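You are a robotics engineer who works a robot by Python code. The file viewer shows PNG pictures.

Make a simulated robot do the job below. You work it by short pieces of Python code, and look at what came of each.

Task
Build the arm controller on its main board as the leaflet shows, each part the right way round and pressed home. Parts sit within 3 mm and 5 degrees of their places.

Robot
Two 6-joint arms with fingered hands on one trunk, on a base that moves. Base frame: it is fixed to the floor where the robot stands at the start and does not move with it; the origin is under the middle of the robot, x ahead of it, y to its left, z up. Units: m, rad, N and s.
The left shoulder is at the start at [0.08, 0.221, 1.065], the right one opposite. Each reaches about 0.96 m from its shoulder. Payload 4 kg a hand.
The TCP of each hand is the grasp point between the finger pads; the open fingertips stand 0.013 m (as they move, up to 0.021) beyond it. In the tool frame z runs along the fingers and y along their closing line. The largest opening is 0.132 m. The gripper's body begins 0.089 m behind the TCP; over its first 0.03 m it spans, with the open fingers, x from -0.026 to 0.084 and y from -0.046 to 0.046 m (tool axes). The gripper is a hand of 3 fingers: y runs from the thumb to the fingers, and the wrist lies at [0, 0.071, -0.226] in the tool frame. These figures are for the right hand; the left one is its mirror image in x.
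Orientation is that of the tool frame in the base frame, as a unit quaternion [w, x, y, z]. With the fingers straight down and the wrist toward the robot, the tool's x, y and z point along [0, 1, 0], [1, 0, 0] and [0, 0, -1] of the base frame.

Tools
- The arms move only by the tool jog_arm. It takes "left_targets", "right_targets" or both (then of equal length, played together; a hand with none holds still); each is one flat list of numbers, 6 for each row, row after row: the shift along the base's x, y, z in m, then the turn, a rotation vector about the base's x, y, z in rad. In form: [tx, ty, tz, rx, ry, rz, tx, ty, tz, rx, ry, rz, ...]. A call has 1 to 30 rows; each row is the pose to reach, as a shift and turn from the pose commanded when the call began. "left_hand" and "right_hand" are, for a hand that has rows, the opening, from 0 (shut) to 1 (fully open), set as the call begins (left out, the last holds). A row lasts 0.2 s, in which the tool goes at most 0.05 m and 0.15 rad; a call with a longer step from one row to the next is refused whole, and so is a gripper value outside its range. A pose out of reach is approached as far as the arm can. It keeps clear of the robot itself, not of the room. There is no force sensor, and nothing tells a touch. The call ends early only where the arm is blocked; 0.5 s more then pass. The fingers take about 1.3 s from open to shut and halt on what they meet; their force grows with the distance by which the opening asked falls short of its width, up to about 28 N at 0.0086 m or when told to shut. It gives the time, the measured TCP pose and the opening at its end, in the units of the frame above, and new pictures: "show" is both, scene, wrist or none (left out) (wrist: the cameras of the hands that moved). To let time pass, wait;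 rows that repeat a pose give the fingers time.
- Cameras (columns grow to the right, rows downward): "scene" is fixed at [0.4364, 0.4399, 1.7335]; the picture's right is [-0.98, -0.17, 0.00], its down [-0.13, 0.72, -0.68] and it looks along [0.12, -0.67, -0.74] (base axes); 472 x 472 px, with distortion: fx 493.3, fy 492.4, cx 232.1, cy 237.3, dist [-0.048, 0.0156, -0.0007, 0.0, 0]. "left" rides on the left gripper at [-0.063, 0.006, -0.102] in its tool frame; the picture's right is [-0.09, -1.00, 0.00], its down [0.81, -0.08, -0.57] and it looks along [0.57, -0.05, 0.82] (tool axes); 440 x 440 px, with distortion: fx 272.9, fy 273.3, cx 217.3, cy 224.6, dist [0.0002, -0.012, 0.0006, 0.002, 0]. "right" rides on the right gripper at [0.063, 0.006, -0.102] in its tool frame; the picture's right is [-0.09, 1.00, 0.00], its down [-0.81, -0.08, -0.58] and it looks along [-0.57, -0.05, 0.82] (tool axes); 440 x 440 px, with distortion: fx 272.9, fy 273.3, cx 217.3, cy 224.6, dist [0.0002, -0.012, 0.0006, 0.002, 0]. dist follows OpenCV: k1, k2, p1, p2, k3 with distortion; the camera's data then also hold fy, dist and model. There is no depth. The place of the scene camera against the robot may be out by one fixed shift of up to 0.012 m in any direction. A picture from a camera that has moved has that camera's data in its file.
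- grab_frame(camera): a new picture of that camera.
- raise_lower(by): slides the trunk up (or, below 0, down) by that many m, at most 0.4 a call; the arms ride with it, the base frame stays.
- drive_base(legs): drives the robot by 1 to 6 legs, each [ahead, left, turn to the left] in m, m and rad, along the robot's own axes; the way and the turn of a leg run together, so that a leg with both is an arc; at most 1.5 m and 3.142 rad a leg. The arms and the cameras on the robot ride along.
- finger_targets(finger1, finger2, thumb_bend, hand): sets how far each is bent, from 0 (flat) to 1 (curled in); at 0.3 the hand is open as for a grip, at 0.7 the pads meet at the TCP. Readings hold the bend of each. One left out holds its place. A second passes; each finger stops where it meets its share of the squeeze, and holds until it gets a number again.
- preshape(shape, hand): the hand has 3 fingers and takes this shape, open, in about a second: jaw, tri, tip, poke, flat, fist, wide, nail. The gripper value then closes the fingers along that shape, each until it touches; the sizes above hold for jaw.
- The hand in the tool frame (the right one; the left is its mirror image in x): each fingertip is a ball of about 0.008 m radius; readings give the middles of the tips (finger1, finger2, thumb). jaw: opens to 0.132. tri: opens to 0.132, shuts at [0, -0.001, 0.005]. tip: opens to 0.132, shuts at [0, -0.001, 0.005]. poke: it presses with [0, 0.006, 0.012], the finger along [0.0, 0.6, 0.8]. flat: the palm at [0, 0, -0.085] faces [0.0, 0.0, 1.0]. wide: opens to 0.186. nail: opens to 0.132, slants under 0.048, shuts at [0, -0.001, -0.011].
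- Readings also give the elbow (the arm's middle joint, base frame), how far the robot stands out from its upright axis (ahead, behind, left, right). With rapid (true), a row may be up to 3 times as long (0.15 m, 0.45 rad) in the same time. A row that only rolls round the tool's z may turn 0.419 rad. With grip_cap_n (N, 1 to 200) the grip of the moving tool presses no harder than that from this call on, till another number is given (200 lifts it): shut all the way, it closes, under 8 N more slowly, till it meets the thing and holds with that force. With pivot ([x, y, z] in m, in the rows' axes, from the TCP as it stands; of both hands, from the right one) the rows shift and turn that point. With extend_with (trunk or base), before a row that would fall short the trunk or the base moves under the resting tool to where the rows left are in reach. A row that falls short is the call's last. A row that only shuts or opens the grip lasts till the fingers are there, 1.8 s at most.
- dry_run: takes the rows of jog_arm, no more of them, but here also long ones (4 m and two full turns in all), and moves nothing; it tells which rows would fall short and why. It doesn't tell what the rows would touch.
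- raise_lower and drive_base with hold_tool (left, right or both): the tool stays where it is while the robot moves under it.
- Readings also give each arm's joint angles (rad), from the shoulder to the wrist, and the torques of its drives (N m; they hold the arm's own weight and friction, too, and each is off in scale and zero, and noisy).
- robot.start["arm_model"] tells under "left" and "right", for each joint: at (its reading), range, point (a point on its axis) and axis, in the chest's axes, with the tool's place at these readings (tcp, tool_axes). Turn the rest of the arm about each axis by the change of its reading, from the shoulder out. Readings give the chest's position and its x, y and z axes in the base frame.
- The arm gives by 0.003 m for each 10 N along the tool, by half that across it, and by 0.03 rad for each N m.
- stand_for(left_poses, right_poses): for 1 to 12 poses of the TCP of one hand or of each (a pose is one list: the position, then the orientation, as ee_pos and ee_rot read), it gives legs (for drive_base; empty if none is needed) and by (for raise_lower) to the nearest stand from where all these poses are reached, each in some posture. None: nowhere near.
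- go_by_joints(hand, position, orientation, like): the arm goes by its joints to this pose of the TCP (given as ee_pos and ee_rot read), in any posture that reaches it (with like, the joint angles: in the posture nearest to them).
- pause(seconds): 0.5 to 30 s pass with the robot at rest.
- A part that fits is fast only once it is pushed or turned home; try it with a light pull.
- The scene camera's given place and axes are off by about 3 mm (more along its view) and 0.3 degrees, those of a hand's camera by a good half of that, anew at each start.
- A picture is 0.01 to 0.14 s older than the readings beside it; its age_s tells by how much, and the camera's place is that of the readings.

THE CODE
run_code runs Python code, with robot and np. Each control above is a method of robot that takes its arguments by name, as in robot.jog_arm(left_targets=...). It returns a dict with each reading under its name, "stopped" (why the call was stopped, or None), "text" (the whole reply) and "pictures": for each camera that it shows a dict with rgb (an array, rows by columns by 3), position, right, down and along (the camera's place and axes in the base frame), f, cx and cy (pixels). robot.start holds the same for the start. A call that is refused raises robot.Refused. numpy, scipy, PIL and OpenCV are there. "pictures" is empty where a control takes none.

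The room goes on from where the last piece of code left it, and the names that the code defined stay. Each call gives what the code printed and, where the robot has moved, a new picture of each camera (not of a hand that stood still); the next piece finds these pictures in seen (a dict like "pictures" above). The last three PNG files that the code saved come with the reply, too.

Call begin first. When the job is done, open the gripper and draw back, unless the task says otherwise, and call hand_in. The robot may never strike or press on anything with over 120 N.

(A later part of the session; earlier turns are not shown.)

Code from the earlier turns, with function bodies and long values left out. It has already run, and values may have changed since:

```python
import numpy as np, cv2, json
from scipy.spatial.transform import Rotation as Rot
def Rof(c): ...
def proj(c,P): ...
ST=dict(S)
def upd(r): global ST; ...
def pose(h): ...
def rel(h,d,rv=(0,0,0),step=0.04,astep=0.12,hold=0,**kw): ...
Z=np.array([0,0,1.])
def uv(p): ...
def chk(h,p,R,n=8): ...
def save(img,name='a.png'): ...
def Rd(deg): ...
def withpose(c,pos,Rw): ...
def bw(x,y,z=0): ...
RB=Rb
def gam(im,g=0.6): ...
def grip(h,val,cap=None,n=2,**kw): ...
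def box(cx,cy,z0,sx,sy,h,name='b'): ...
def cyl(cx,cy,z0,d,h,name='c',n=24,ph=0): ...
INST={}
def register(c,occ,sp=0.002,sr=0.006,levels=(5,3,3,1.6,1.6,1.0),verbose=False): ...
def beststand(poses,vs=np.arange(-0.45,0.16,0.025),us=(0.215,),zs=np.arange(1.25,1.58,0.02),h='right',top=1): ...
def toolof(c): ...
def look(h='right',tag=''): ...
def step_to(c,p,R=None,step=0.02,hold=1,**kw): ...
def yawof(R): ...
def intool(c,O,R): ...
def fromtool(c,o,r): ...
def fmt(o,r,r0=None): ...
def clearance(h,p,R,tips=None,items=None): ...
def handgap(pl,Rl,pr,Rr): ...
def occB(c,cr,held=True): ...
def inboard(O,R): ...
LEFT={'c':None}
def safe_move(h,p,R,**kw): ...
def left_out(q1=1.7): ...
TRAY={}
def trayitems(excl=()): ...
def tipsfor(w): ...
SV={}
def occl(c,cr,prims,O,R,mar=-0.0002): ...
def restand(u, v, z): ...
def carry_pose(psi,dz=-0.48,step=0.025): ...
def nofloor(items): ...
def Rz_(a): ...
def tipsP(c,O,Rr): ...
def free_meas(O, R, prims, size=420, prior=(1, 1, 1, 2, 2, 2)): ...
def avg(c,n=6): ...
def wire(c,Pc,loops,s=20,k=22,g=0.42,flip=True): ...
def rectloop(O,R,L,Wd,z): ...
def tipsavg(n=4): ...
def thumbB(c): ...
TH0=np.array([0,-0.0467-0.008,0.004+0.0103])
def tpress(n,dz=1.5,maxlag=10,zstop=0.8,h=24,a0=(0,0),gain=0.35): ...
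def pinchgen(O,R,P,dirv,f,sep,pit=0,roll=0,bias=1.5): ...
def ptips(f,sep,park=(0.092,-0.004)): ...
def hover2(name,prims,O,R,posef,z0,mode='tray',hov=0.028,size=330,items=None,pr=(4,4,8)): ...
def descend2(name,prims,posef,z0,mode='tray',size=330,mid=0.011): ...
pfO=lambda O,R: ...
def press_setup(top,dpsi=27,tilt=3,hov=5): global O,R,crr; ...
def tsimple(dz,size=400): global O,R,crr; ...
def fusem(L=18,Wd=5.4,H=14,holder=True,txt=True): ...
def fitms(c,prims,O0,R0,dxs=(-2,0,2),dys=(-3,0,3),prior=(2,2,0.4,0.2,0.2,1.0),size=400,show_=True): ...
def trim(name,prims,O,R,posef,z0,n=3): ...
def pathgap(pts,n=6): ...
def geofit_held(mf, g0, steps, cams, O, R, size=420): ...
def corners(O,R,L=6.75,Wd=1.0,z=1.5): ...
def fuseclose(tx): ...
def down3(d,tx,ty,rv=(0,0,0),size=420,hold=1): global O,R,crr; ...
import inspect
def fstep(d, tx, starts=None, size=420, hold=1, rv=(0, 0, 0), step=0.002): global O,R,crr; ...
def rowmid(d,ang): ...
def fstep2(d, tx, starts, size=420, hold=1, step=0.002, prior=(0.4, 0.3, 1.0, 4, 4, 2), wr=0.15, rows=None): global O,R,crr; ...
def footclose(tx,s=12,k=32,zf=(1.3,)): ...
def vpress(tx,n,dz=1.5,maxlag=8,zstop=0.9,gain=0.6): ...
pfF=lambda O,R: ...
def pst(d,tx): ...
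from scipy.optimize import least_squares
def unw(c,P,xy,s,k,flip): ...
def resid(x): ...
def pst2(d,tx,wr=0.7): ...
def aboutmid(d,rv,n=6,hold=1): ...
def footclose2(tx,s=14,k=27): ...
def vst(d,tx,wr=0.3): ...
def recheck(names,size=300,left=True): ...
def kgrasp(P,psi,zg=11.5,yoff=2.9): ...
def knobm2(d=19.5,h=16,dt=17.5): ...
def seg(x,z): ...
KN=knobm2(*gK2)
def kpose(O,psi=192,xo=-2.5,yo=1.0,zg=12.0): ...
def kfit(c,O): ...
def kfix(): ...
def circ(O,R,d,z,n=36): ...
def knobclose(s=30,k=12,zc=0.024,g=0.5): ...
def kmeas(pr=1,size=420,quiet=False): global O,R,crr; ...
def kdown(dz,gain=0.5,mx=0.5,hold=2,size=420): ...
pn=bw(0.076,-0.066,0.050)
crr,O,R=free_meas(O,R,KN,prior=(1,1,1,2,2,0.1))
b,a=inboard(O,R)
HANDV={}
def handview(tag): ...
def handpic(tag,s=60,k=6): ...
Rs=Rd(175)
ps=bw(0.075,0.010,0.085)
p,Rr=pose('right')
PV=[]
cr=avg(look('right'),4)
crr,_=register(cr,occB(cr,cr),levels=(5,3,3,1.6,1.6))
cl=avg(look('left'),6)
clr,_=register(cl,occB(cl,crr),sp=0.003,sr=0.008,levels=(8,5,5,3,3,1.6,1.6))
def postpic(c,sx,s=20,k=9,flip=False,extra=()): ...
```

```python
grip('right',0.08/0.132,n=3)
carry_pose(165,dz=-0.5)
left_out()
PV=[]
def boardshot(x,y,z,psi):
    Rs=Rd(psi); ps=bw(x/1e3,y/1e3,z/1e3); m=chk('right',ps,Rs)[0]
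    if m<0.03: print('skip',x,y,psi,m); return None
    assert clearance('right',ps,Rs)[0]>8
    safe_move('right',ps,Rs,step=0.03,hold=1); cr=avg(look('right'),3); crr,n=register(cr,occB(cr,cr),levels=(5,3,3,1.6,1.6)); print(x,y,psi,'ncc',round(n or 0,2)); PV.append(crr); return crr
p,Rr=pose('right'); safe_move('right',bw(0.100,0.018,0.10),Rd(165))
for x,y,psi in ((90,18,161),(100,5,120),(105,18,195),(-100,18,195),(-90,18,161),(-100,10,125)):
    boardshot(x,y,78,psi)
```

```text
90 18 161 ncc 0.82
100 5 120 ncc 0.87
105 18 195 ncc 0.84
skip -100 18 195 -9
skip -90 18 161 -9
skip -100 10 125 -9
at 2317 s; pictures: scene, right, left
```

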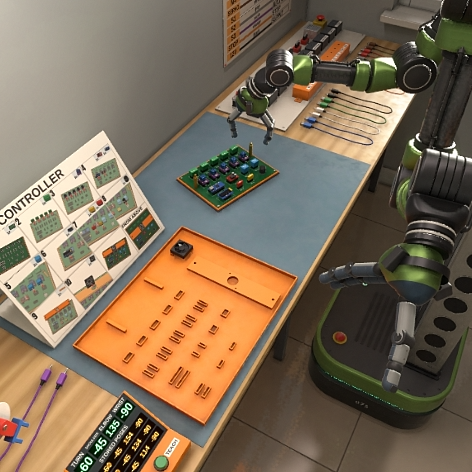

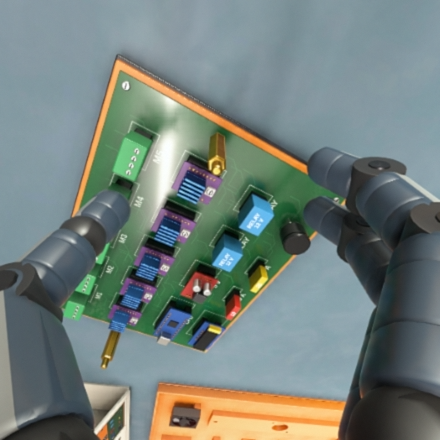

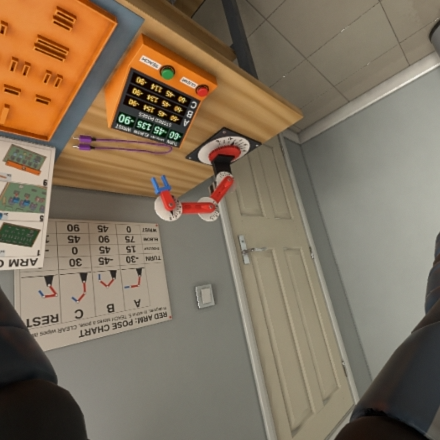

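```python
print(beststand([(bw(0,0.018,z),Rd(161.2)) for z in (0.045,0.11)],np.arange(-0.55,-0.2,0.05),zs=np.arange(1.34,1.52,0.04),top=8))
safe_move('right',bw(0.105,0.0,0.11),Rd(170))
restand(0.212,-0.33,1.46)
safe_move('right',bw(0.0,0.018,0.10),Rd(161))
for x,y,psi in ((0,18,161),(-70,18,161),(-85,25,195),(-85,5,125),(-95,5,100)):
    boardshot(x,y,78,psi)
def postm(dp=5.6,hh=41.5,ht=50.3,dh=10.4):
    ang=np.radians(np.arange(6)*60+90); hexp=cyl(0,0,30,dh,hh-30,'hex',6)
    return [hexp,cyl(0,0,hh,dp,ht-hh-1.0,'pin',24),cyl(0,0,ht-1.0,dp-1.6,1.0,'pintop',24)]
ims=[]
for sx,cs in ((1,PV[:3]),(-1,PV[3:])):
    ims.append([postpic(c,sx,s=18,k=8)[:,288:] for c in cs])
n=max(map(len,ims)); save(np.vstack([np.hstack(r_+[np.zeros_like(r_[0])]*(n-len(r_))) for r_ in ims]),'b.png')
```

```text
[array([ 0.704,  0.215, -0.45 ,  1.46 ]), array([ 0.693,  0.215, -0.45 ,  1.42 ]), array([ 0.691,  0.215, -0.5  ,  1.42 ]), array([ 0.672,  0.215, -0.4  ,  1.46 ]), array([ 0.651,  0.215, -0.4  ,  1.5  ]), array([ 0.628,  0.215, -0.35 ,  1.5  ]), array([ 0.617,  0.215, -0.4  ,  1.42 ]), array([ 0.612,  0.215, -0.55 ,  1.38 ])]
base (array([ 0.2154, -0.3297]), -0.324)
0 18 161 ncc 0.81
-70 18 161 ncc 0.84
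skip -85 25 195 -0.04
-85 5 125 ncc 0.86
-95 5 100 ncc 0.81
at 2328 s; pictures: scene, right, left, b.png
```

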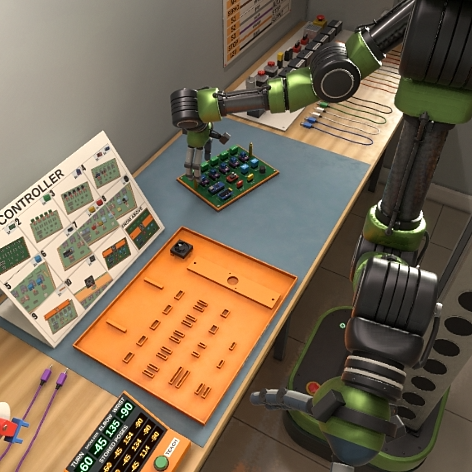

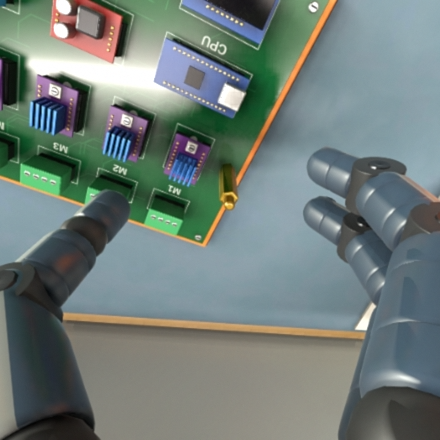

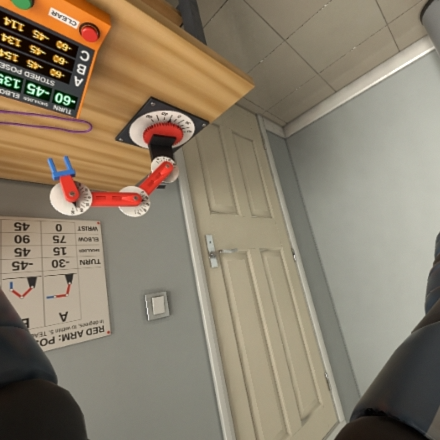

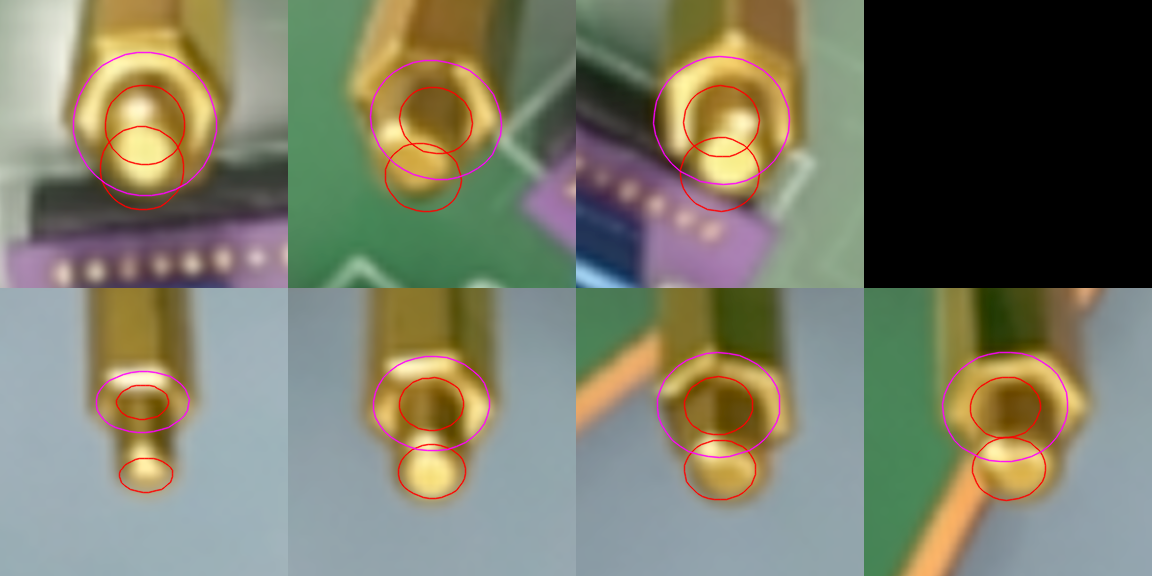

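```python
PINS={}
for sx,cs,pts in ((1,PV[:3],[(145,157),(131,168),(146,163)]),(-1,PV[3:],[(146,180),(142,185),(147,184),(149,180)])):
    Pc=bw(sx*0.108,0.018,0.045); px=[np.ravel(proj(c,Pc))[:2]+(np.array(q)-144)/8 for c,q in zip(cs,pts)]
    so=least_squares(lambda x:np.r_[np.concatenate([np.ravel(proj(c,bw(*(x/1e3))))[:2]-q for c,q in zip(cs,px)]),(x[2]-50)*0.3],[sx*108,18,50.]); PINS[sx]=so.x; print(np.round(so.x,2),np.round(so.fun,2))
print(TRAY['bridge'][0][0].keys(),[np.round(np.array(q['poly'])*1000,1).tolist()[:4] for q in TRAY['bridge'][0]],uv(TRAY['bridge'][1]),yawof(TRAY['bridge'][2]),uv(TRAY['fan'][1]),yawof(TRAY['fan'][2]))
Ob=TRAY['bridge'][1]; print(beststand([(Ob+Z*z,Rd(88)) for z in (0.01,0.11)],np.arange(-0.3,0.16,0.05),zs=np.arange(1.42,1.52,0.04),top=6))
```

```text
[108.54  17.96  49.26] [-0.33  0.    0.06 -0.07  0.22  0.16 -0.22]
[-108.41   18.2    49.29] [-0.25  0.52  0.02 -0.24 -0.06 -0.23  0.15 -0.04 -0.21]
dict_keys(['poly', 'z0', 'z1', 'name', 'g']) [[[-22.5, -116.0], [22.5, -116.0], [22.5, 116.0], [-22.5, 116.0]]] [ 0.606  -0.087   0.7845] -1.9999999999999933 [ 0.765  -0.112   0.7845] -1.9999999999999933
[array([0.229, 0.215, 0.15 , 1.5  ]), array([0.141, 0.215, 0.15 , 1.46 ]), array([0.132, 0.215, 0.1  , 1.5  ]), array([0.052, 0.215, 0.15 , 1.42 ]), array([0.047, 0.215, 0.05 , 1.5  ]), array([0.043, 0.215, 0.1  , 1.46 ])]
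at 2328 s; pictures: none, as the robot has not moved
```

```python
p,Rr=pose('right'); safe_move('right',p+Z*0.05,Rr); carry_pose(150,dz=-0.5)
restand(0.212,-0.05,1.50)
Of=TRAY['fan'][1]; SV['fan2']=[]
for psi,dz,tilt in ((178,0.045,0),(135,0.045,0),(110,0.045,0)):
    Rg=Rd(psi); pg=Of+Z*dz; m=chk('right',pg,Rg)[0]; print(psi,m,clearance('right',pg,Rg,items=trayitems([])))
    if m<0.03: continue
    if not SV['fan2']: safe_move('right',np.r_[pg[:2],0.92],Rg)
    safe_move('right',pg,Rg,hold=1); SV['fan2'].append(avg(look(),4))
save(np.hstack([wire(c,Of+Z*0.01,[],s=80,k=3,g=0.5,flip=False)[:,:480] for c in SV['fan2']]),'b.png')
```

```text
base (array([ 0.2113, -0.0536]), -0.318)
178 0.44 (17.6, 'tray:wall', 13)
135 0.57 (17.2, 'tray:wall', 13)
110 0.53 (20.3, 'fan:fan', 0)
at 2341 s; pictures: scene, right, left, b.png
```

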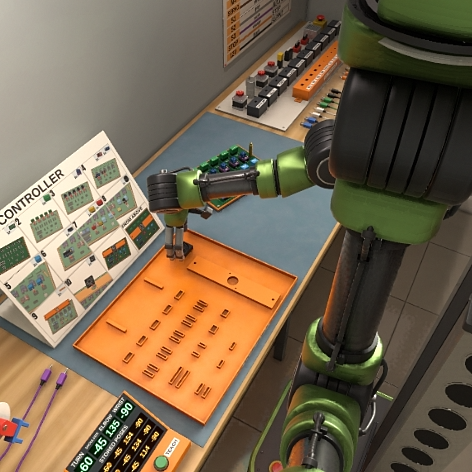

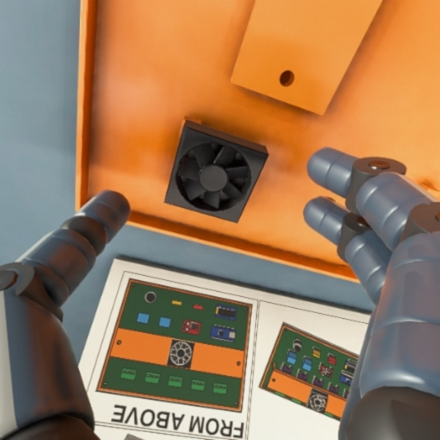

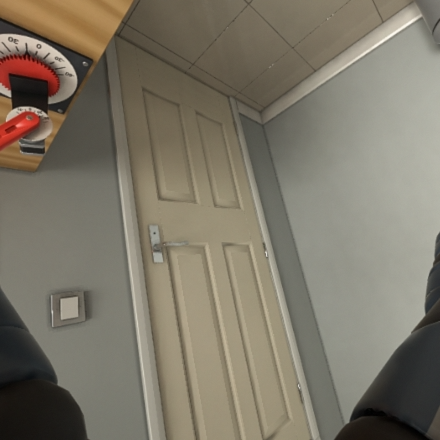

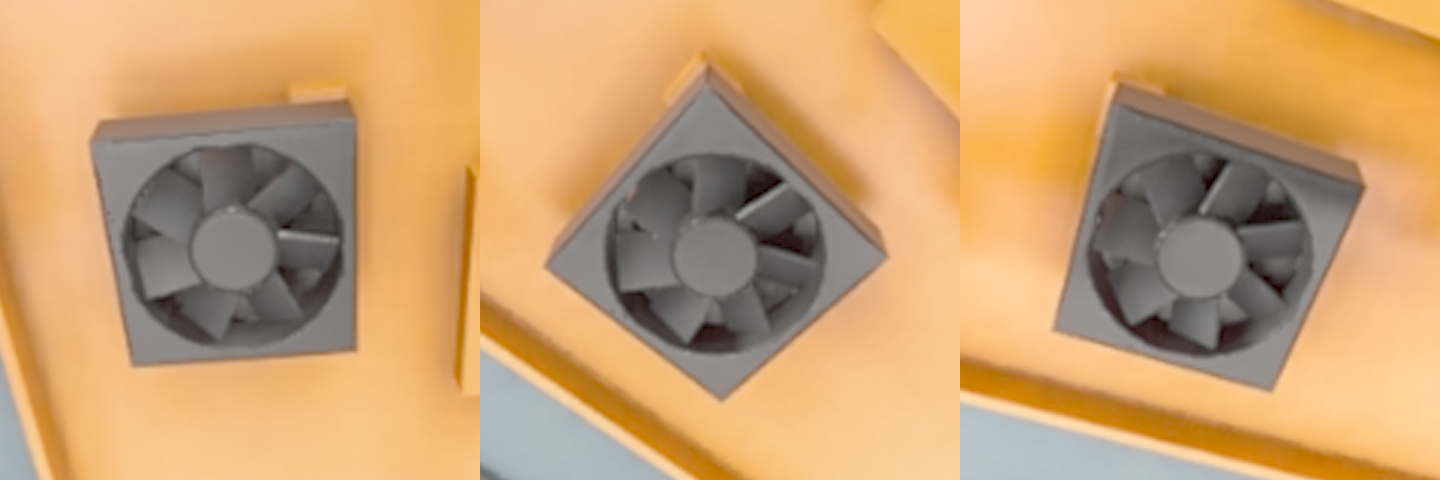

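```python
SV['br2']=[]; Rb0=TRAY['bridge'][2]
def trayshot(P,psi,key):
    Rg=Rd(psi); m=chk('right',P,Rg)[0]; cl_=clearance('right',P,Rg,items=trayitems([]))
    if m<0.03 or cl_[0]<6: print('skip',psi,m,cl_); return
    safe_move('right',P,Rg,hold=1); SV[key].append(avg(look(),3))
p,Rr=pose('right'); safe_move('right',p+Z*0.02,Rr)
for s_,psi in ((0.095,178),(0.0,178),(-0.095,178),(-0.095,140),(0.0,130)):
    trayshot(Ob+Rb0@np.array([0,s_,0])+Z*0.038,psi,'br2')
print(len(SV['br2']))
save(np.vstack([np.hstack([c['rgb'] for c in SV['br2'][:3]]),np.hstack([c['rgb'] for c in SV['br2'][3:]]+[np.zeros((440,440,3),SV['br2'][0]['rgb'].dtype)]*(6-len(SV['br2'])))]).astype(np.uint8),'b.png')
```

```text
skip 178 0.56 (5.4, 'fan:fan', 14)
4
at 2349 s; pictures: scene, right, b.png
```

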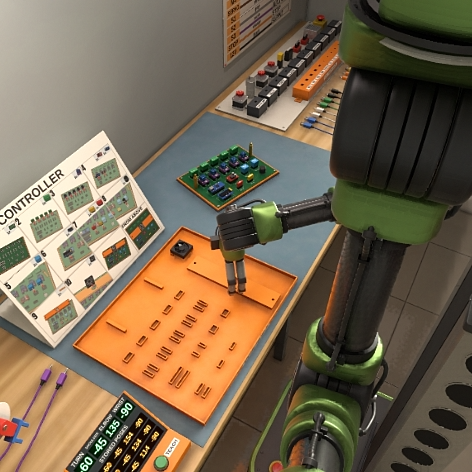

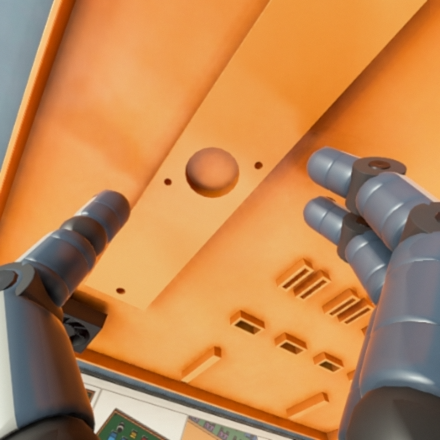

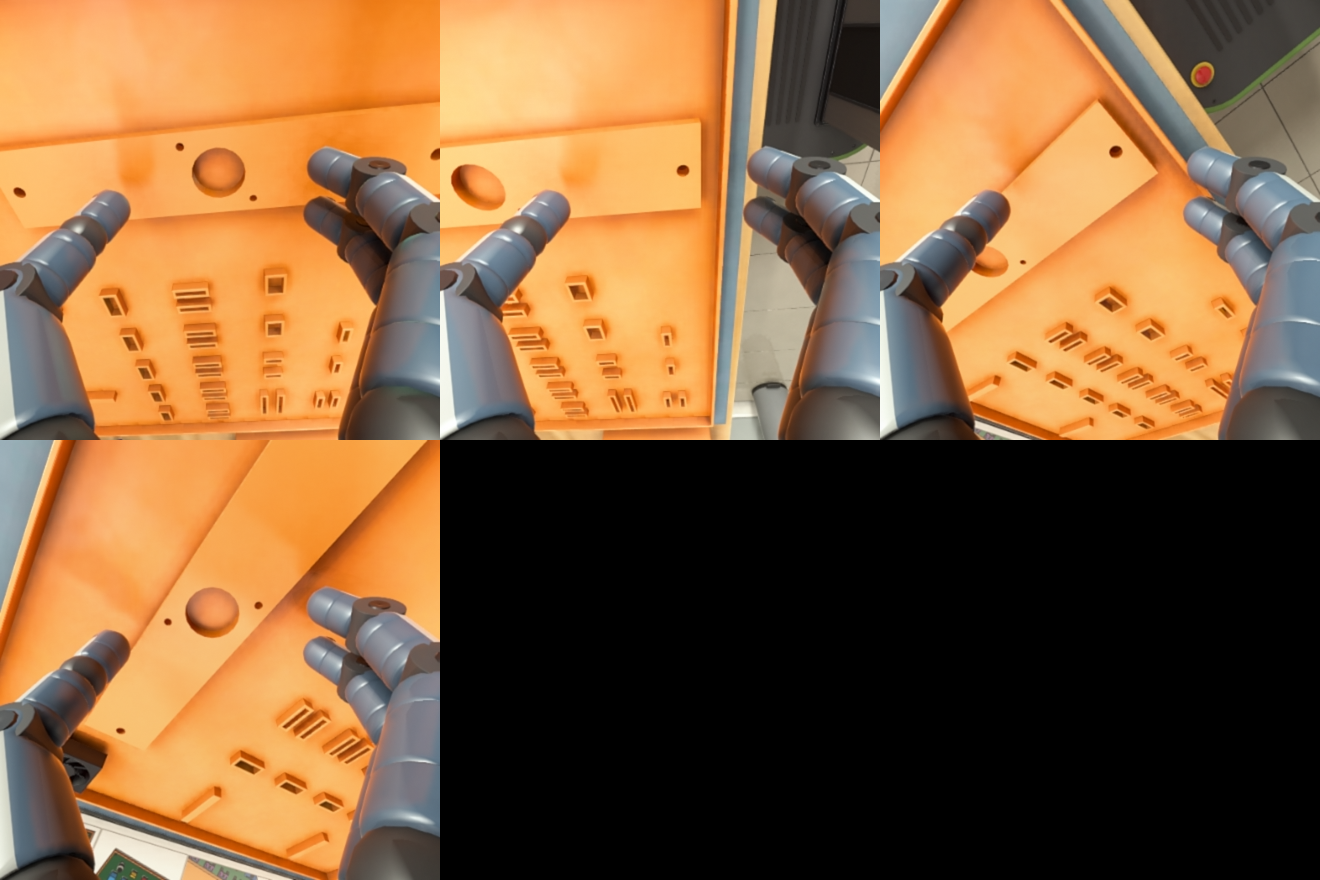

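```python
Rbr=Rb0@Rot.from_rotvec([0,0,np.pi/2]).as_matrix()   # bridge frame: x along its length (toward the back of the tray)
BRG=dict(L=232,W=45,t=5,e=108.3,de=6.4,s=16,ds=4.5,dc=28)
def brloops(O,R,g=BRG,bottom=True):
    t=g['t']; L=[(rectloop(O,R,g['L'],g['W'],t),(0,0,255))]
    if bottom: L+=[(rectloop(O,R,g['L'],g['W'],0),(0,160,0)),(circ(O,R,g['dc'],0),(0,160,0))]
    L+=[(circ(O,R,g['dc'],t),(0,0,255))]
    for x,y,d in ((g['e'],0,g['de']),(-g['e'],0,g['de']),(-g['s'],g['s'],g['ds']),(g['s'],-g['s'],g['ds'])): L.append((circ(O+R@np.array([x,y,0])*1e-3,R,d,t),(0,0,255)))
    return L
def dense(L,n=12):
    out=[]
    for P,col in L:
        P=np.array(P)
        if len(P)<=6: P=np.concatenate([np.linspace(P[i],P[(i+1)%len(P)],n,endpoint=False) for i in range(len(P))])
        out.append((P,col))
    return out
cb=SV['br2']; Ob=TRAY['bridge'][1]
def brpic(c,x,s=60,k=4,g=1.6,O_=None,R_=None):
    O_=Ob if O_ is None else O_; R_=Rbr if R_ is None else R_
    return wire(c,O_+R_@np.array([x,0,0.004]),dense(brloops(O_,R_)),s=s,k=k,g=g,flip=False)
save(np.vstack([np.hstack([brpic(cb[0],0),brpic(cb[1],-0.105)[:,:480]]),np.hstack([brpic(cb[3],0),brpic(cb[1],-0.105)[:,480:]]),np.hstack([brpic(SV['fan2'][2],0.105),brpic(cb[2],-0.105)[:,480:]])]),'b.png')
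```

```text
at 2349 s; pictures: b.png
```

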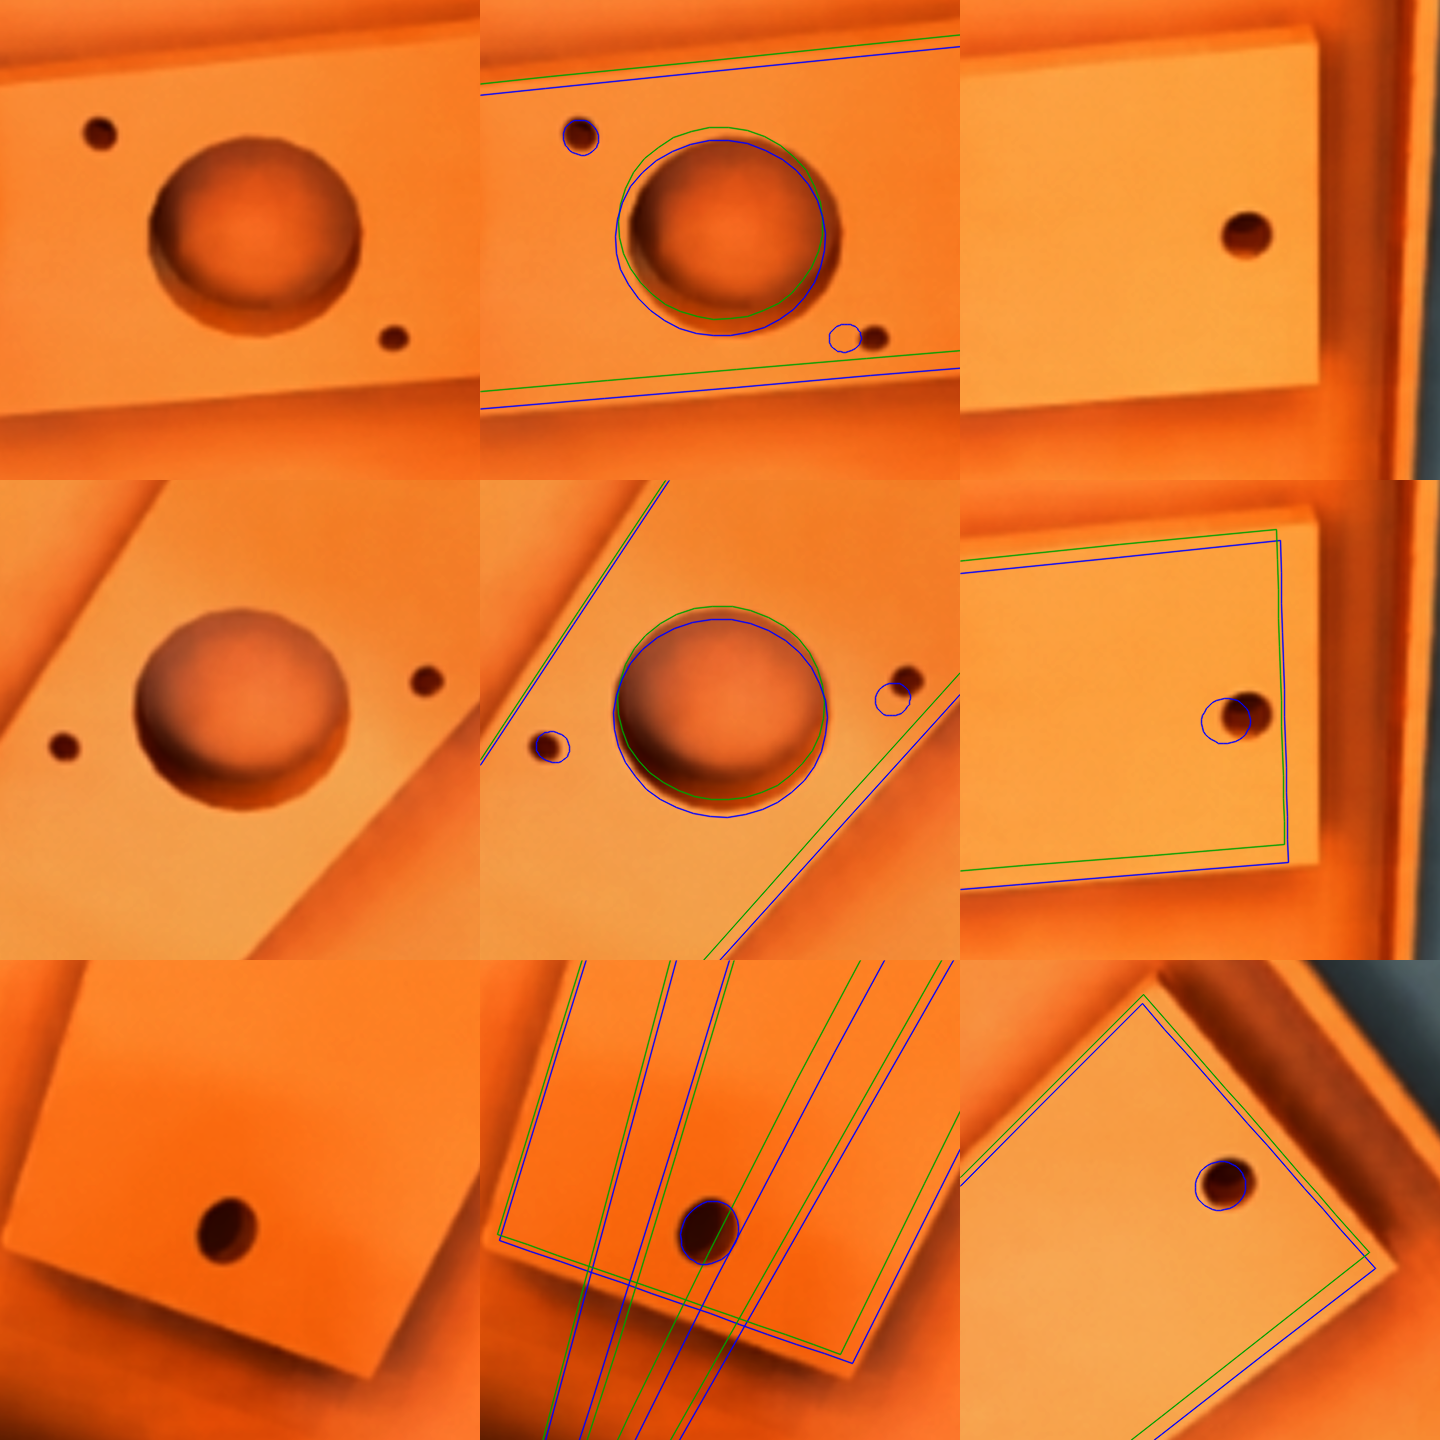

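```python
def pxof(c,Pc,xy,s=60,k=4): return np.ravel(proj(c,Pc))[:2]+(np.array(xy,float)-s*k)/k
vs_=[cb[0],cb[3],cb[1],cb[2],SV['fan2'][2]]; cx_=[0,0,-0.105,-0.105,0.105]
PC=[Ob+Rbr@np.array([x,0,0.004]) for x in cx_]
def chk_side(i,xy):
    q=pxof(vs_[i],PC[i],xy); 
    so=least_squares(lambda x:np.ravel(proj(vs_[i],Ob+Rbr@np.r_[x,8]*1e-3))[:2]-q,[cx_[i]*1e3,0.]); return np.round(so.x,1)
pts=[(0,(100,134),'s'),(0,(394,338),'s'),(1,(65,267),'s'),(1,(427,201),'s'),(2,(287,235),'e'),(3,(268,223),'e'),(4,(227,270),'e'),(2,(358,42),'c'),(2,(359,384),'c'),(2,(353,24),'cb'),(3,(438,307),'c'),(4,(2,287),'c'),(4,(372,419),'c')]
sg=[np.sign(chk_side(i,xy)) for i,xy,_ in pts]; print([chk_side(i,xy).tolist() for i,xy,_ in pts])
rim=[(0,(148,236),1),(0,(362,234),1),(0,(255,135),1),(0,(255,337),1),(0,(255,309),0),(1,(134,228),1),(1,(350,230),1),(1,(242,128),1),(1,(242,331),1),(1,(242,303),0)]
def res_(x):
    O_=Ob+x[:3]*1e-3; R_=Rot.from_rotvec([0,0,np.radians(x[3])]).as_matrix()@Rbr; L,Wd,t,e,sx,sy,dc=x[4:11]; sh=x[11:].reshape(-1,3)*1e-3; out=[]
    for (i,xy,kind),s_ in zip(pts,sg):
        q={'s':(s_[0]*sx,s_[1]*sy,t),'e':(s_[0]*e,0,t),'c':(s_[0]*L/2,s_[1]*Wd/2,t),'cb':(s_[0]*L/2,s_[1]*Wd/2,0)}[kind]
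        out+=list((np.ravel(proj(vs_[i],O_+sh[i]+R_@np.array(q)*1e-3))[:2]-pxof(vs_[i],PC[i],xy))/0.35)
    for i,xy,top in rim:
        C=np.array([np.ravel(proj(vs_[i],p_))[:2] for p_ in circ(O_+sh[i],R_,dc,t*top,120)]); q=pxof(vs_[i],PC[i],xy); j=np.argmin(np.linalg.norm(C-q,axis=1)); tg=C[(j+1)%120]-C[j-1]; tg/=np.linalg.norm(tg)
        out.append(((q-C[j])@np.array([tg[1],-tg[0]]))/0.35)
    return np.r_[out,x[11:]/0.6,x[2]/0.7]
so=least_squares(res_,np.r_[0,0,0,0,236,46,8,108.4,17,16,28,np.zeros(15)],diff_step=None,x_scale=1.0,jac='3-point'); print(np.round(so.x,2)); print(np.round(so.fun,1))
```

```text
[[15.5, -17.4], [-19.8, 14.7], [15.1, -17.1], [-19.7, 14.8], [-111.0, -1.9], [-109.9, -0.5], [108.0, -1.1], [-120.1, -25.0], [-120.0, 21.4], [-119.6, -27.1], [-118.7, 23.0], [116.9, -24.3], [117.3, 22.2]]
[ -1.9   -0.54  -0.19  -0.26 236.47  46.62   7.86 109.11  17.66  15.97  27.91  -0.56   0.03   0.28  -0.28   0.29  -0.44  -0.7   -0.72  -0.26   0.87  -0.1
   0.28   0.67   0.49   0.01]
[ 0.2 -0.2 -0.5 -0.1 -0.4  0.5  0.  -0.2  0.5  0.4 -0.1  0.5  0.  -0.   0.8 -0.   0.2 -0.1 -1.6  0.2  0.3 -0.9 -0.6  0.3  0.3 -0.6  0.2  0.2 -0.8 -0.8  0.2
  0.4  0.5  0.  -0.4  0.3 -0.9  0.1  0.5 -0.5  0.5 -0.7 -1.2 -1.2 -0.4  1.5 -0.2  0.5  1.1  0.8  0.  -0.3]
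at 2349 s; pictures: none, as the robot has not moved
```

```python
from scipy.ndimage import map_coordinates, gaussian_filter1d
BRG=dict(L=235.8,W=46.3,t=7.9,e=108.6,de=6.4,sx=17.5,sy=16,ds=4.3,dc=28)
def br_samples(cpos,O,R,g=BRG,sil_only=True):
    """points (part frame, mm) and tangents of the edges that show as outlines from cpos"""
    cp=R.T@(cpos-O)*1000; L,Wd,t=g['L']/2,g['W']/2,g['t']; P=[];T=[];K=[]
    top=cp[2]>t; bot=cp[2]<0
    for ax,h,ln in ((1,Wd,L),(0,L,Wd)):
        for s in (-1,1):
            side=s*cp[ax]>h
            for z,vis in ((t,top),(0,bot)):
                if (side!=vis) or (not sil_only and side and vis):
                    for q in np.arange(-ln+2,ln-1.9,2.0 if ax==0 else 3.0):
                        p=[0,0,z]; p[ax]=s*h; p[1-ax]=q; tt=[0,0,0]; tt[1-ax]=1; P.append(p);T.append(tt);K.append(0 if ax==1 else 1)
    if top:
        for x,y,d,n,k in ((g['e'],0,g['de'],12,2),(-g['e'],0,g['de'],12,2),(-g['sx'],g['sy'],g['ds'],10,3),(g['sx'],-g['sy'],g['ds'],10,3),(0,0,g['dc'],36,4)):
            el=np.arctan2(cp[2]-t,np.hypot(cp[0]-x,cp[1]-y))
            if el<0.3: continue
            for a in np.linspace(0,2*np.pi,n,endpoint=False):
                P.append([x+d/2*np.cos(a),y+d/2*np.sin(a),t]); T.append([-np.sin(a),np.cos(a),0]); K.append(k)
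    return np.array(P,float),np.array(T,float),np.array(K)
def projN(c,P): return np.asarray(proj(c,P)).reshape(len(P),-1)[:,:2]
def edgefit(cams,O,R,sampler,masks,prior=(2,2,2,3,3,3),rng=(6,4,2.5,2),minc=5,verbose=False):
    x=np.zeros(6); pri=np.array(prior,float)
    def pose_(x): return O+R@x[:3]*1e-3,R@Rot.from_rotvec(np.radians(x[3:])).as_matrix()
    ims=[cv2.GaussianBlur(c['rgb'].astype(np.float32),(0,0),0.6) for c in cams]
    for rg in rng:
        O1,R1=pose_(x); data=[]
        for c,im,mk in zip(cams,ims,masks):
            P,T,K=sampler(np.array(c['position']),O1,R1); Pw=O1+P@R1.T*1e-3; d=(Pw-c['position']); ok=d@np.array(c['along'])/np.linalg.norm(d,axis=1)>0.62
            P,T,K,Pw=P[ok],T[ok],K[ok],Pw[ok]; q=projN(c,Pw); tg=projN(c,Pw+T@R1.T*2e-4)-q; tg/=np.linalg.norm(tg,axis=1)[:,None]+1e-12; nr=np.c_[tg[:,1],-tg[:,0]]
            H,W_=mk.shape; ok=(q.min(1)>8)&(q[:,0]<W_-9)&(q[:,1]<H-9); qi=np.clip(np.round(q).astype(int),0,min(H,W_)-1); ok&=~cv2.dilate(mk.astype(np.uint8),np.ones((7,7),np.uint8))[qi[:,1],qi[:,0]].astype(bool)
            P,K,q,nr=P[ok],K[ok],q[ok],nr[ok]; ss=np.arange(-rg-1,rg+1.01,0.25); G=q[:,None]+nr[:,None]*ss[None,:,None]
            pr=np.stack([map_coordinates(im[...,j],[G[...,1],G[...,0]],order=3) for j in range(3)],-1)
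            gr=np.linalg.norm(gaussian_filter1d(pr,1.6,axis=1,order=1),axis=2)*4; lim=np.where(K>=2,np.where(K==4,rg,min(rg,3)),rg)
            sc=gr*np.exp(-0.5*(ss[None]/(lim[:,None]*0.9))**2)*(np.abs(ss)[None]<=lim[:,None]); j=np.clip(sc.argmax(1),3,len(ss)-4); ii=np.arange(len(j))
            for _ in range(2): j=np.clip(j+np.array([gr[ii,j-1],gr[ii,j],gr[ii,j+1]]).argmax(0)-1,2,len(ss)-3)
            a0,a1,a2=gr[ii,j-1],gr[ii,j],gr[ii,j+1]; off=ss[j]+0.25*np.clip(0.5*(a0-a2)/np.minimum(a0-2*a1+a2,-1e-6),-1,1)
            ok=a1>minc; data.append((c,P[ok],(q+nr*off[:,None])[ok],nr[ok],np.clip(a1[ok]/25,0.3,1),K[ok]))
        def rs(x,raw=False):
            O1,R1=pose_(x); out=[((projN(c,O1+P@R1.T*1e-3)-q)*nr).sum(1)*(1 if raw else w/0.5) if len(P) else np.zeros(0) for c,P,q,nr,w,K in data]
            return out if raw else np.r_[np.concatenate(out),x/pri*0.7]
        x=least_squares(rs,x,loss='cauchy',f_scale=1.0 if rg<3 else 2.5,jac='3-point').x
    r_=rs(x,True); info=dict(data=data,res=r_,rms=[float(np.median(np.abs(t))*1.48) if len(t) else None for t in r_],n=[len(t) for t in r_],x=x)
    return (*pose_(x),info)
def edgepic(cams,info,k=2,flip=(False,True),g=0.9):
    out=[]
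    for i,(c,(c_,P,q,nr,w,K),r_) in enumerate(zip(cams,info['data'],info['res'])):
        im=np.ascontiguousarray(gam(cv2.resize(c['rgb'],None,fx=k,fy=k,interpolation=cv2.INTER_CUBIC),g))
        for q_,e_ in zip(q,r_): cv2.circle(im,tuple(np.round((q_+0.5)*k-0.5).astype(int).tolist()),1,(0,0,255) if abs(e_)<0.6 else (255,0,255),-1)
        out.append(im[::-1,::-1] if c['h']=='left' else im)
    return np.hstack(out)
Ob=Ob+so.x[:3]*1e-3; Rbr=Rot.from_rotvec([0,0,np.radians(so.x[3])]).as_matrix()@Rbr
BR=[box(0,0,0,BRG['L'],BRG['W'],BRG['t'],'plate')]; TRAY['bridge']=(BR,Ob,Rbr)
def brgrasp(O,R,zg=9.6,yo=0.3):
    Rg=R@np.array([[-1,0,0],[0,1,0],[0,0,-1.]]); return O+R@np.array([0,0,zg*1e-3])-Rg@np.array([0,yo*1e-3*0,0.005]),Rg
pg,Rg=brgrasp(Ob,Rbr); print(yawof(Rg),np.linalg.det(Rg),clearance('right',pg,Rg,tips=tipsfor(0.060),items=nofloor(trayitems(['bridge']))))
p,Rr=pose('right'); safe_move('right',p+Z*0.08,Rr); carry_pose(130,dz=-0.5)
restand(0.212,0.13,1.50); print(chk('right',pg,Rg)[0],chk('right',pg+Z*0.1,Rg)[0])
```

```text
87.73956842564711 0.9999999999999998 (24.4, 'tray:hD', 6)
base (array([0.2166, 0.1329]), -0.327)
0.31 0.19
at 2354 s; pictures: scene, right, left
```

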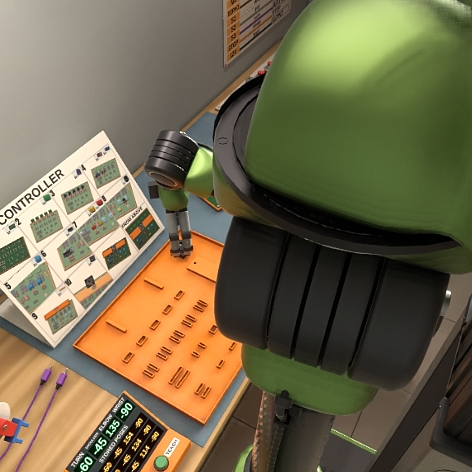

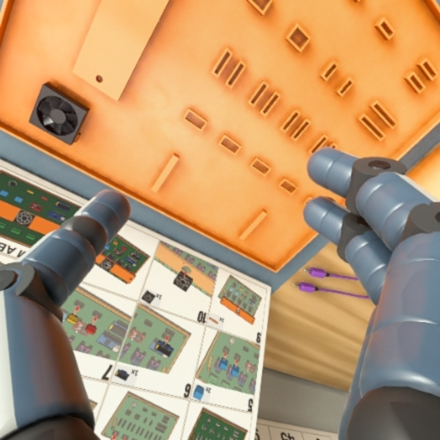

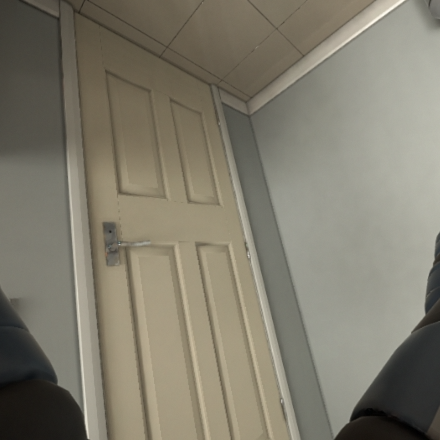

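```python
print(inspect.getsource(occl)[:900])
grip('right',0.062/0.132,n=3)
safe_move('right',np.r_[pg[:2],0.90],Rg); safe_move('right',pg+Z*0.025,Rg,hold=1)
def brfit_tray(O,R,pr=(3,3,0.5,0.3,0.3,1),rng=(7,4,2.5,2)):
    c=avg(look(),2); mk=occl(c,c,BR,O,R)
    O1,R1,info=edgefit([c],O,R,br_samples,[mk],prior=pr,rng=rng,minc=3); print(np.round(info['x'],2),info['rms'],info['n']); save(edgepic([c],info),'a.png'); return c,O1,R1
c,O,R=brfit_tray(Ob,Rbr)
```

```text
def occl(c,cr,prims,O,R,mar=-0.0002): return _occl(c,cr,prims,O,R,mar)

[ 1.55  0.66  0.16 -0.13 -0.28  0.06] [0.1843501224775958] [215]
at 2359 s; pictures: scene, right, a.png
```

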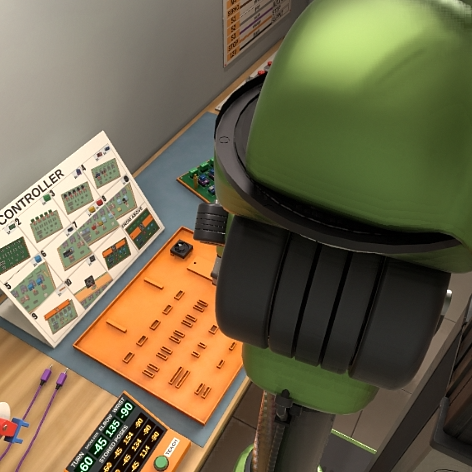

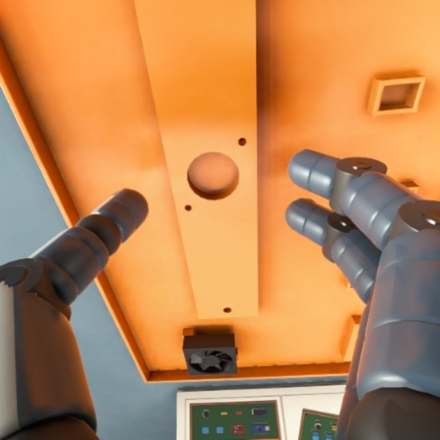

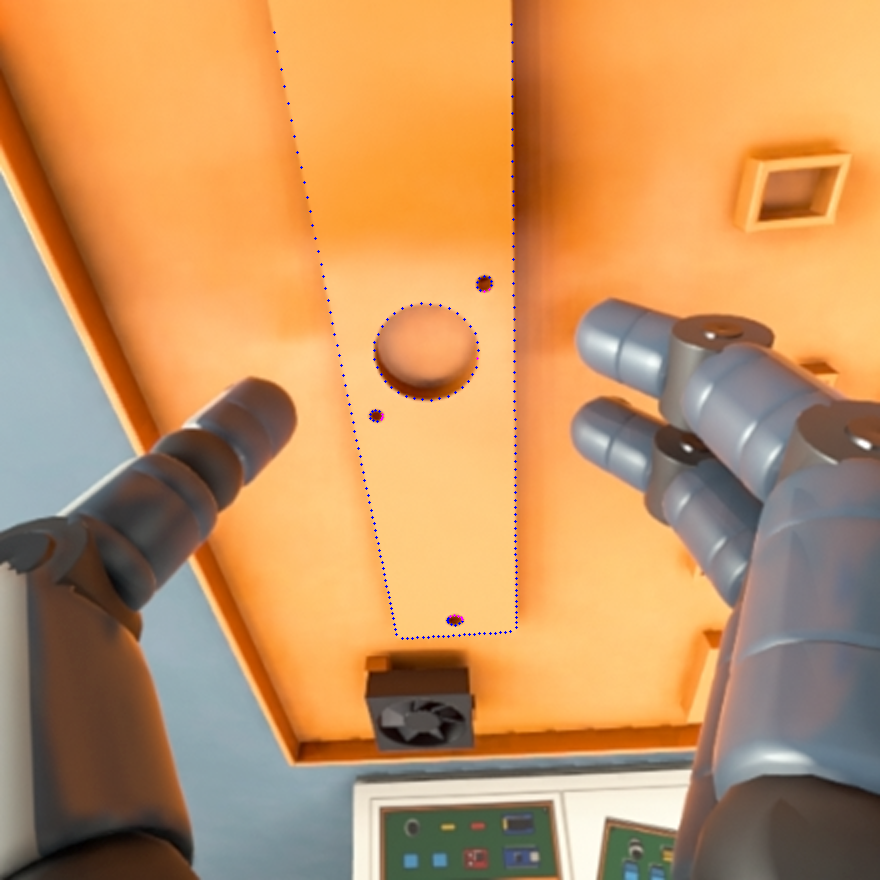

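```python
grip('right',0.054/0.132,n=3)
pg,Rg=brgrasp(O,R); step_to(c,pg+Z*0.008,Rg,step=0.006)
c,O,R=brfit_tray(O,R); pg,Rg=brgrasp(O,R); step_to(c,pg+Z*0.002,Rg,step=0.003,hold=2)
for k in range(3):
    c,O,R=brfit_tray(O,R,pr=(1,1,1.0,0.3,0.3,0.5),rng=(4,2.5,2)); print(tipsP(c,O,R).tolist(),ST['right_joint torques'][1:4:2])
    pg,Rg=brgrasp(O,R); e=pg-toolof(c)[0]
    if k==2 or e[2]>-0.0003: break
    rel('right',np.r_[e[:2]*0.6,max(e[2],-0.0013)],step=0.002,hold=2)
```

```text
[-0.08 -1.26 -0.25  0.06  0.03 -0.08] [0.14969901000557367] [212]
[ 0.49  0.38  0.59  0.   -0.1   0.16] [0.2152513925505058] [212]
[[-11.2, 35.54, 11.48], [12.6, 34.59, 11.0], [0.55, -36.09, 12.21]] [5.0, 5.2]
[-0.67 -0.19 -0.12 -0.11  0.01 -0.14] [0.20919030698552019] [213]
[[-11.46, 35.63, 10.29], [12.34, 34.68, 9.79], [0.27, -36.0, 10.84]] [5.38, 5.4]
[ 1.33  0.15 -0.06 -0.09 -0.    0.01] [0.22103892317378093] [213]
[[-11.91, 35.6, 10.06], [11.89, 34.64, 9.61], [-0.19, -36.03, 10.46]] [3.63, 4.62]
at 2363 s; pictures: scene, right, a.png
```

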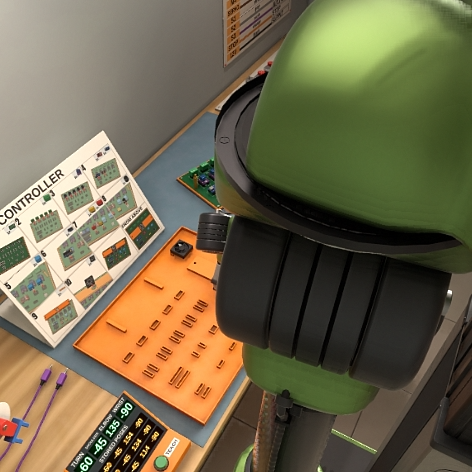

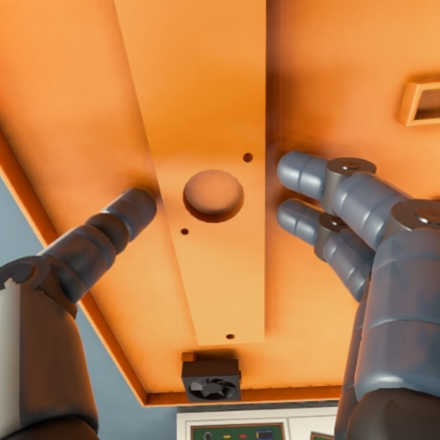

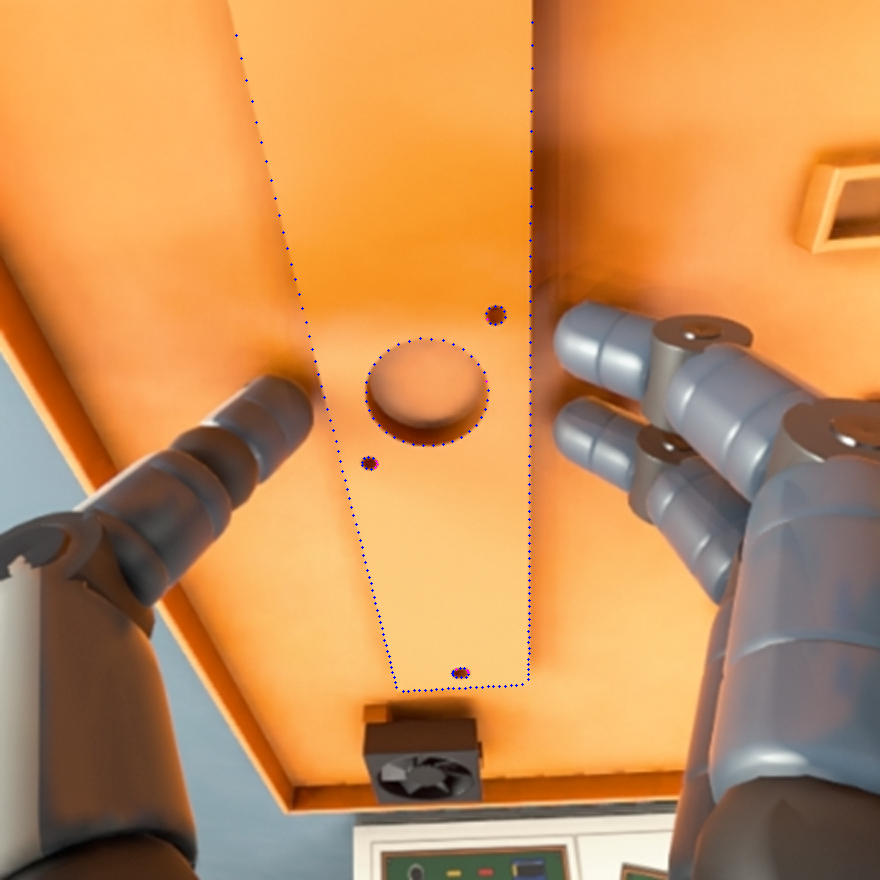

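```python
HELD=dict(prims=BR,name='bridge'); HELD['o'],HELD['r']=intool(c,O,R); o0,r0=HELD['o'].copy(),HELD['r'].copy()
def brheld(pr=(1.5,1.5,1.5,2,2,2),rng=(6,4,2.5,2),pic=True):
    c=avg(look(),2); O,R=fromtool(c,HELD['o'],HELD['r']); mk=occl(c,c,BR,O,R)
    O,R,info=edgefit([c],O,R,br_samples,[mk],prior=pr,rng=rng,minc=3); HELD['o'],HELD['r']=intool(c,O,R)
    print(fmt(HELD['o'],HELD['r'],r0),'rms %.2f'%info['rms'][0],info['n'],'tipsP',np.round(tipsP(c,O,R)[:,1:],1).tolist(),ST['right_grip_width'])
    if pic: save(edgepic([c],info),'a.png')
    return c,O,R
r=grip('right',0.0,cap=14,n=1); c,O,R=brheld()
r=rel('right',[0,0,0.005],step=0.002,hold=1); c,O,R=brheld()
for k in range(2):
    upd(robot.pause(seconds=3)); c,O,R=brheld()
```

```text
o [-0.4   0.92 15.32] rot [ 0.12 -0.1   0.25] rms 0.26 [195] tipsP [[29.2, 9.5], [29.1, 9.8], [-31.6, 10.4]] 0.0408
o [-0.18 -1.94 17.1 ] rot [-6.22 -0.14  0.76] rms 0.19 [188] tipsP [[28.1, 9.5], [27.5, 9.7], [-21.0, 16.4]] 0.0354
o [-0.13 -2.06 17.13] rot [-6.44 -0.1   0.75] rms 0.19 [187] tipsP [[27.9, 9.6], [27.7, 9.6], [-20.8, 16.4]] 0.0355
o [-0.13 -2.07 17.13] rot [-6.46 -0.1   0.75] rms 0.17 [187] tipsP [[27.9, 9.6], [27.7, 9.6], [-20.8, 16.5]] 0.0355
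at 2371 s; pictures: scene, right, a.png
```

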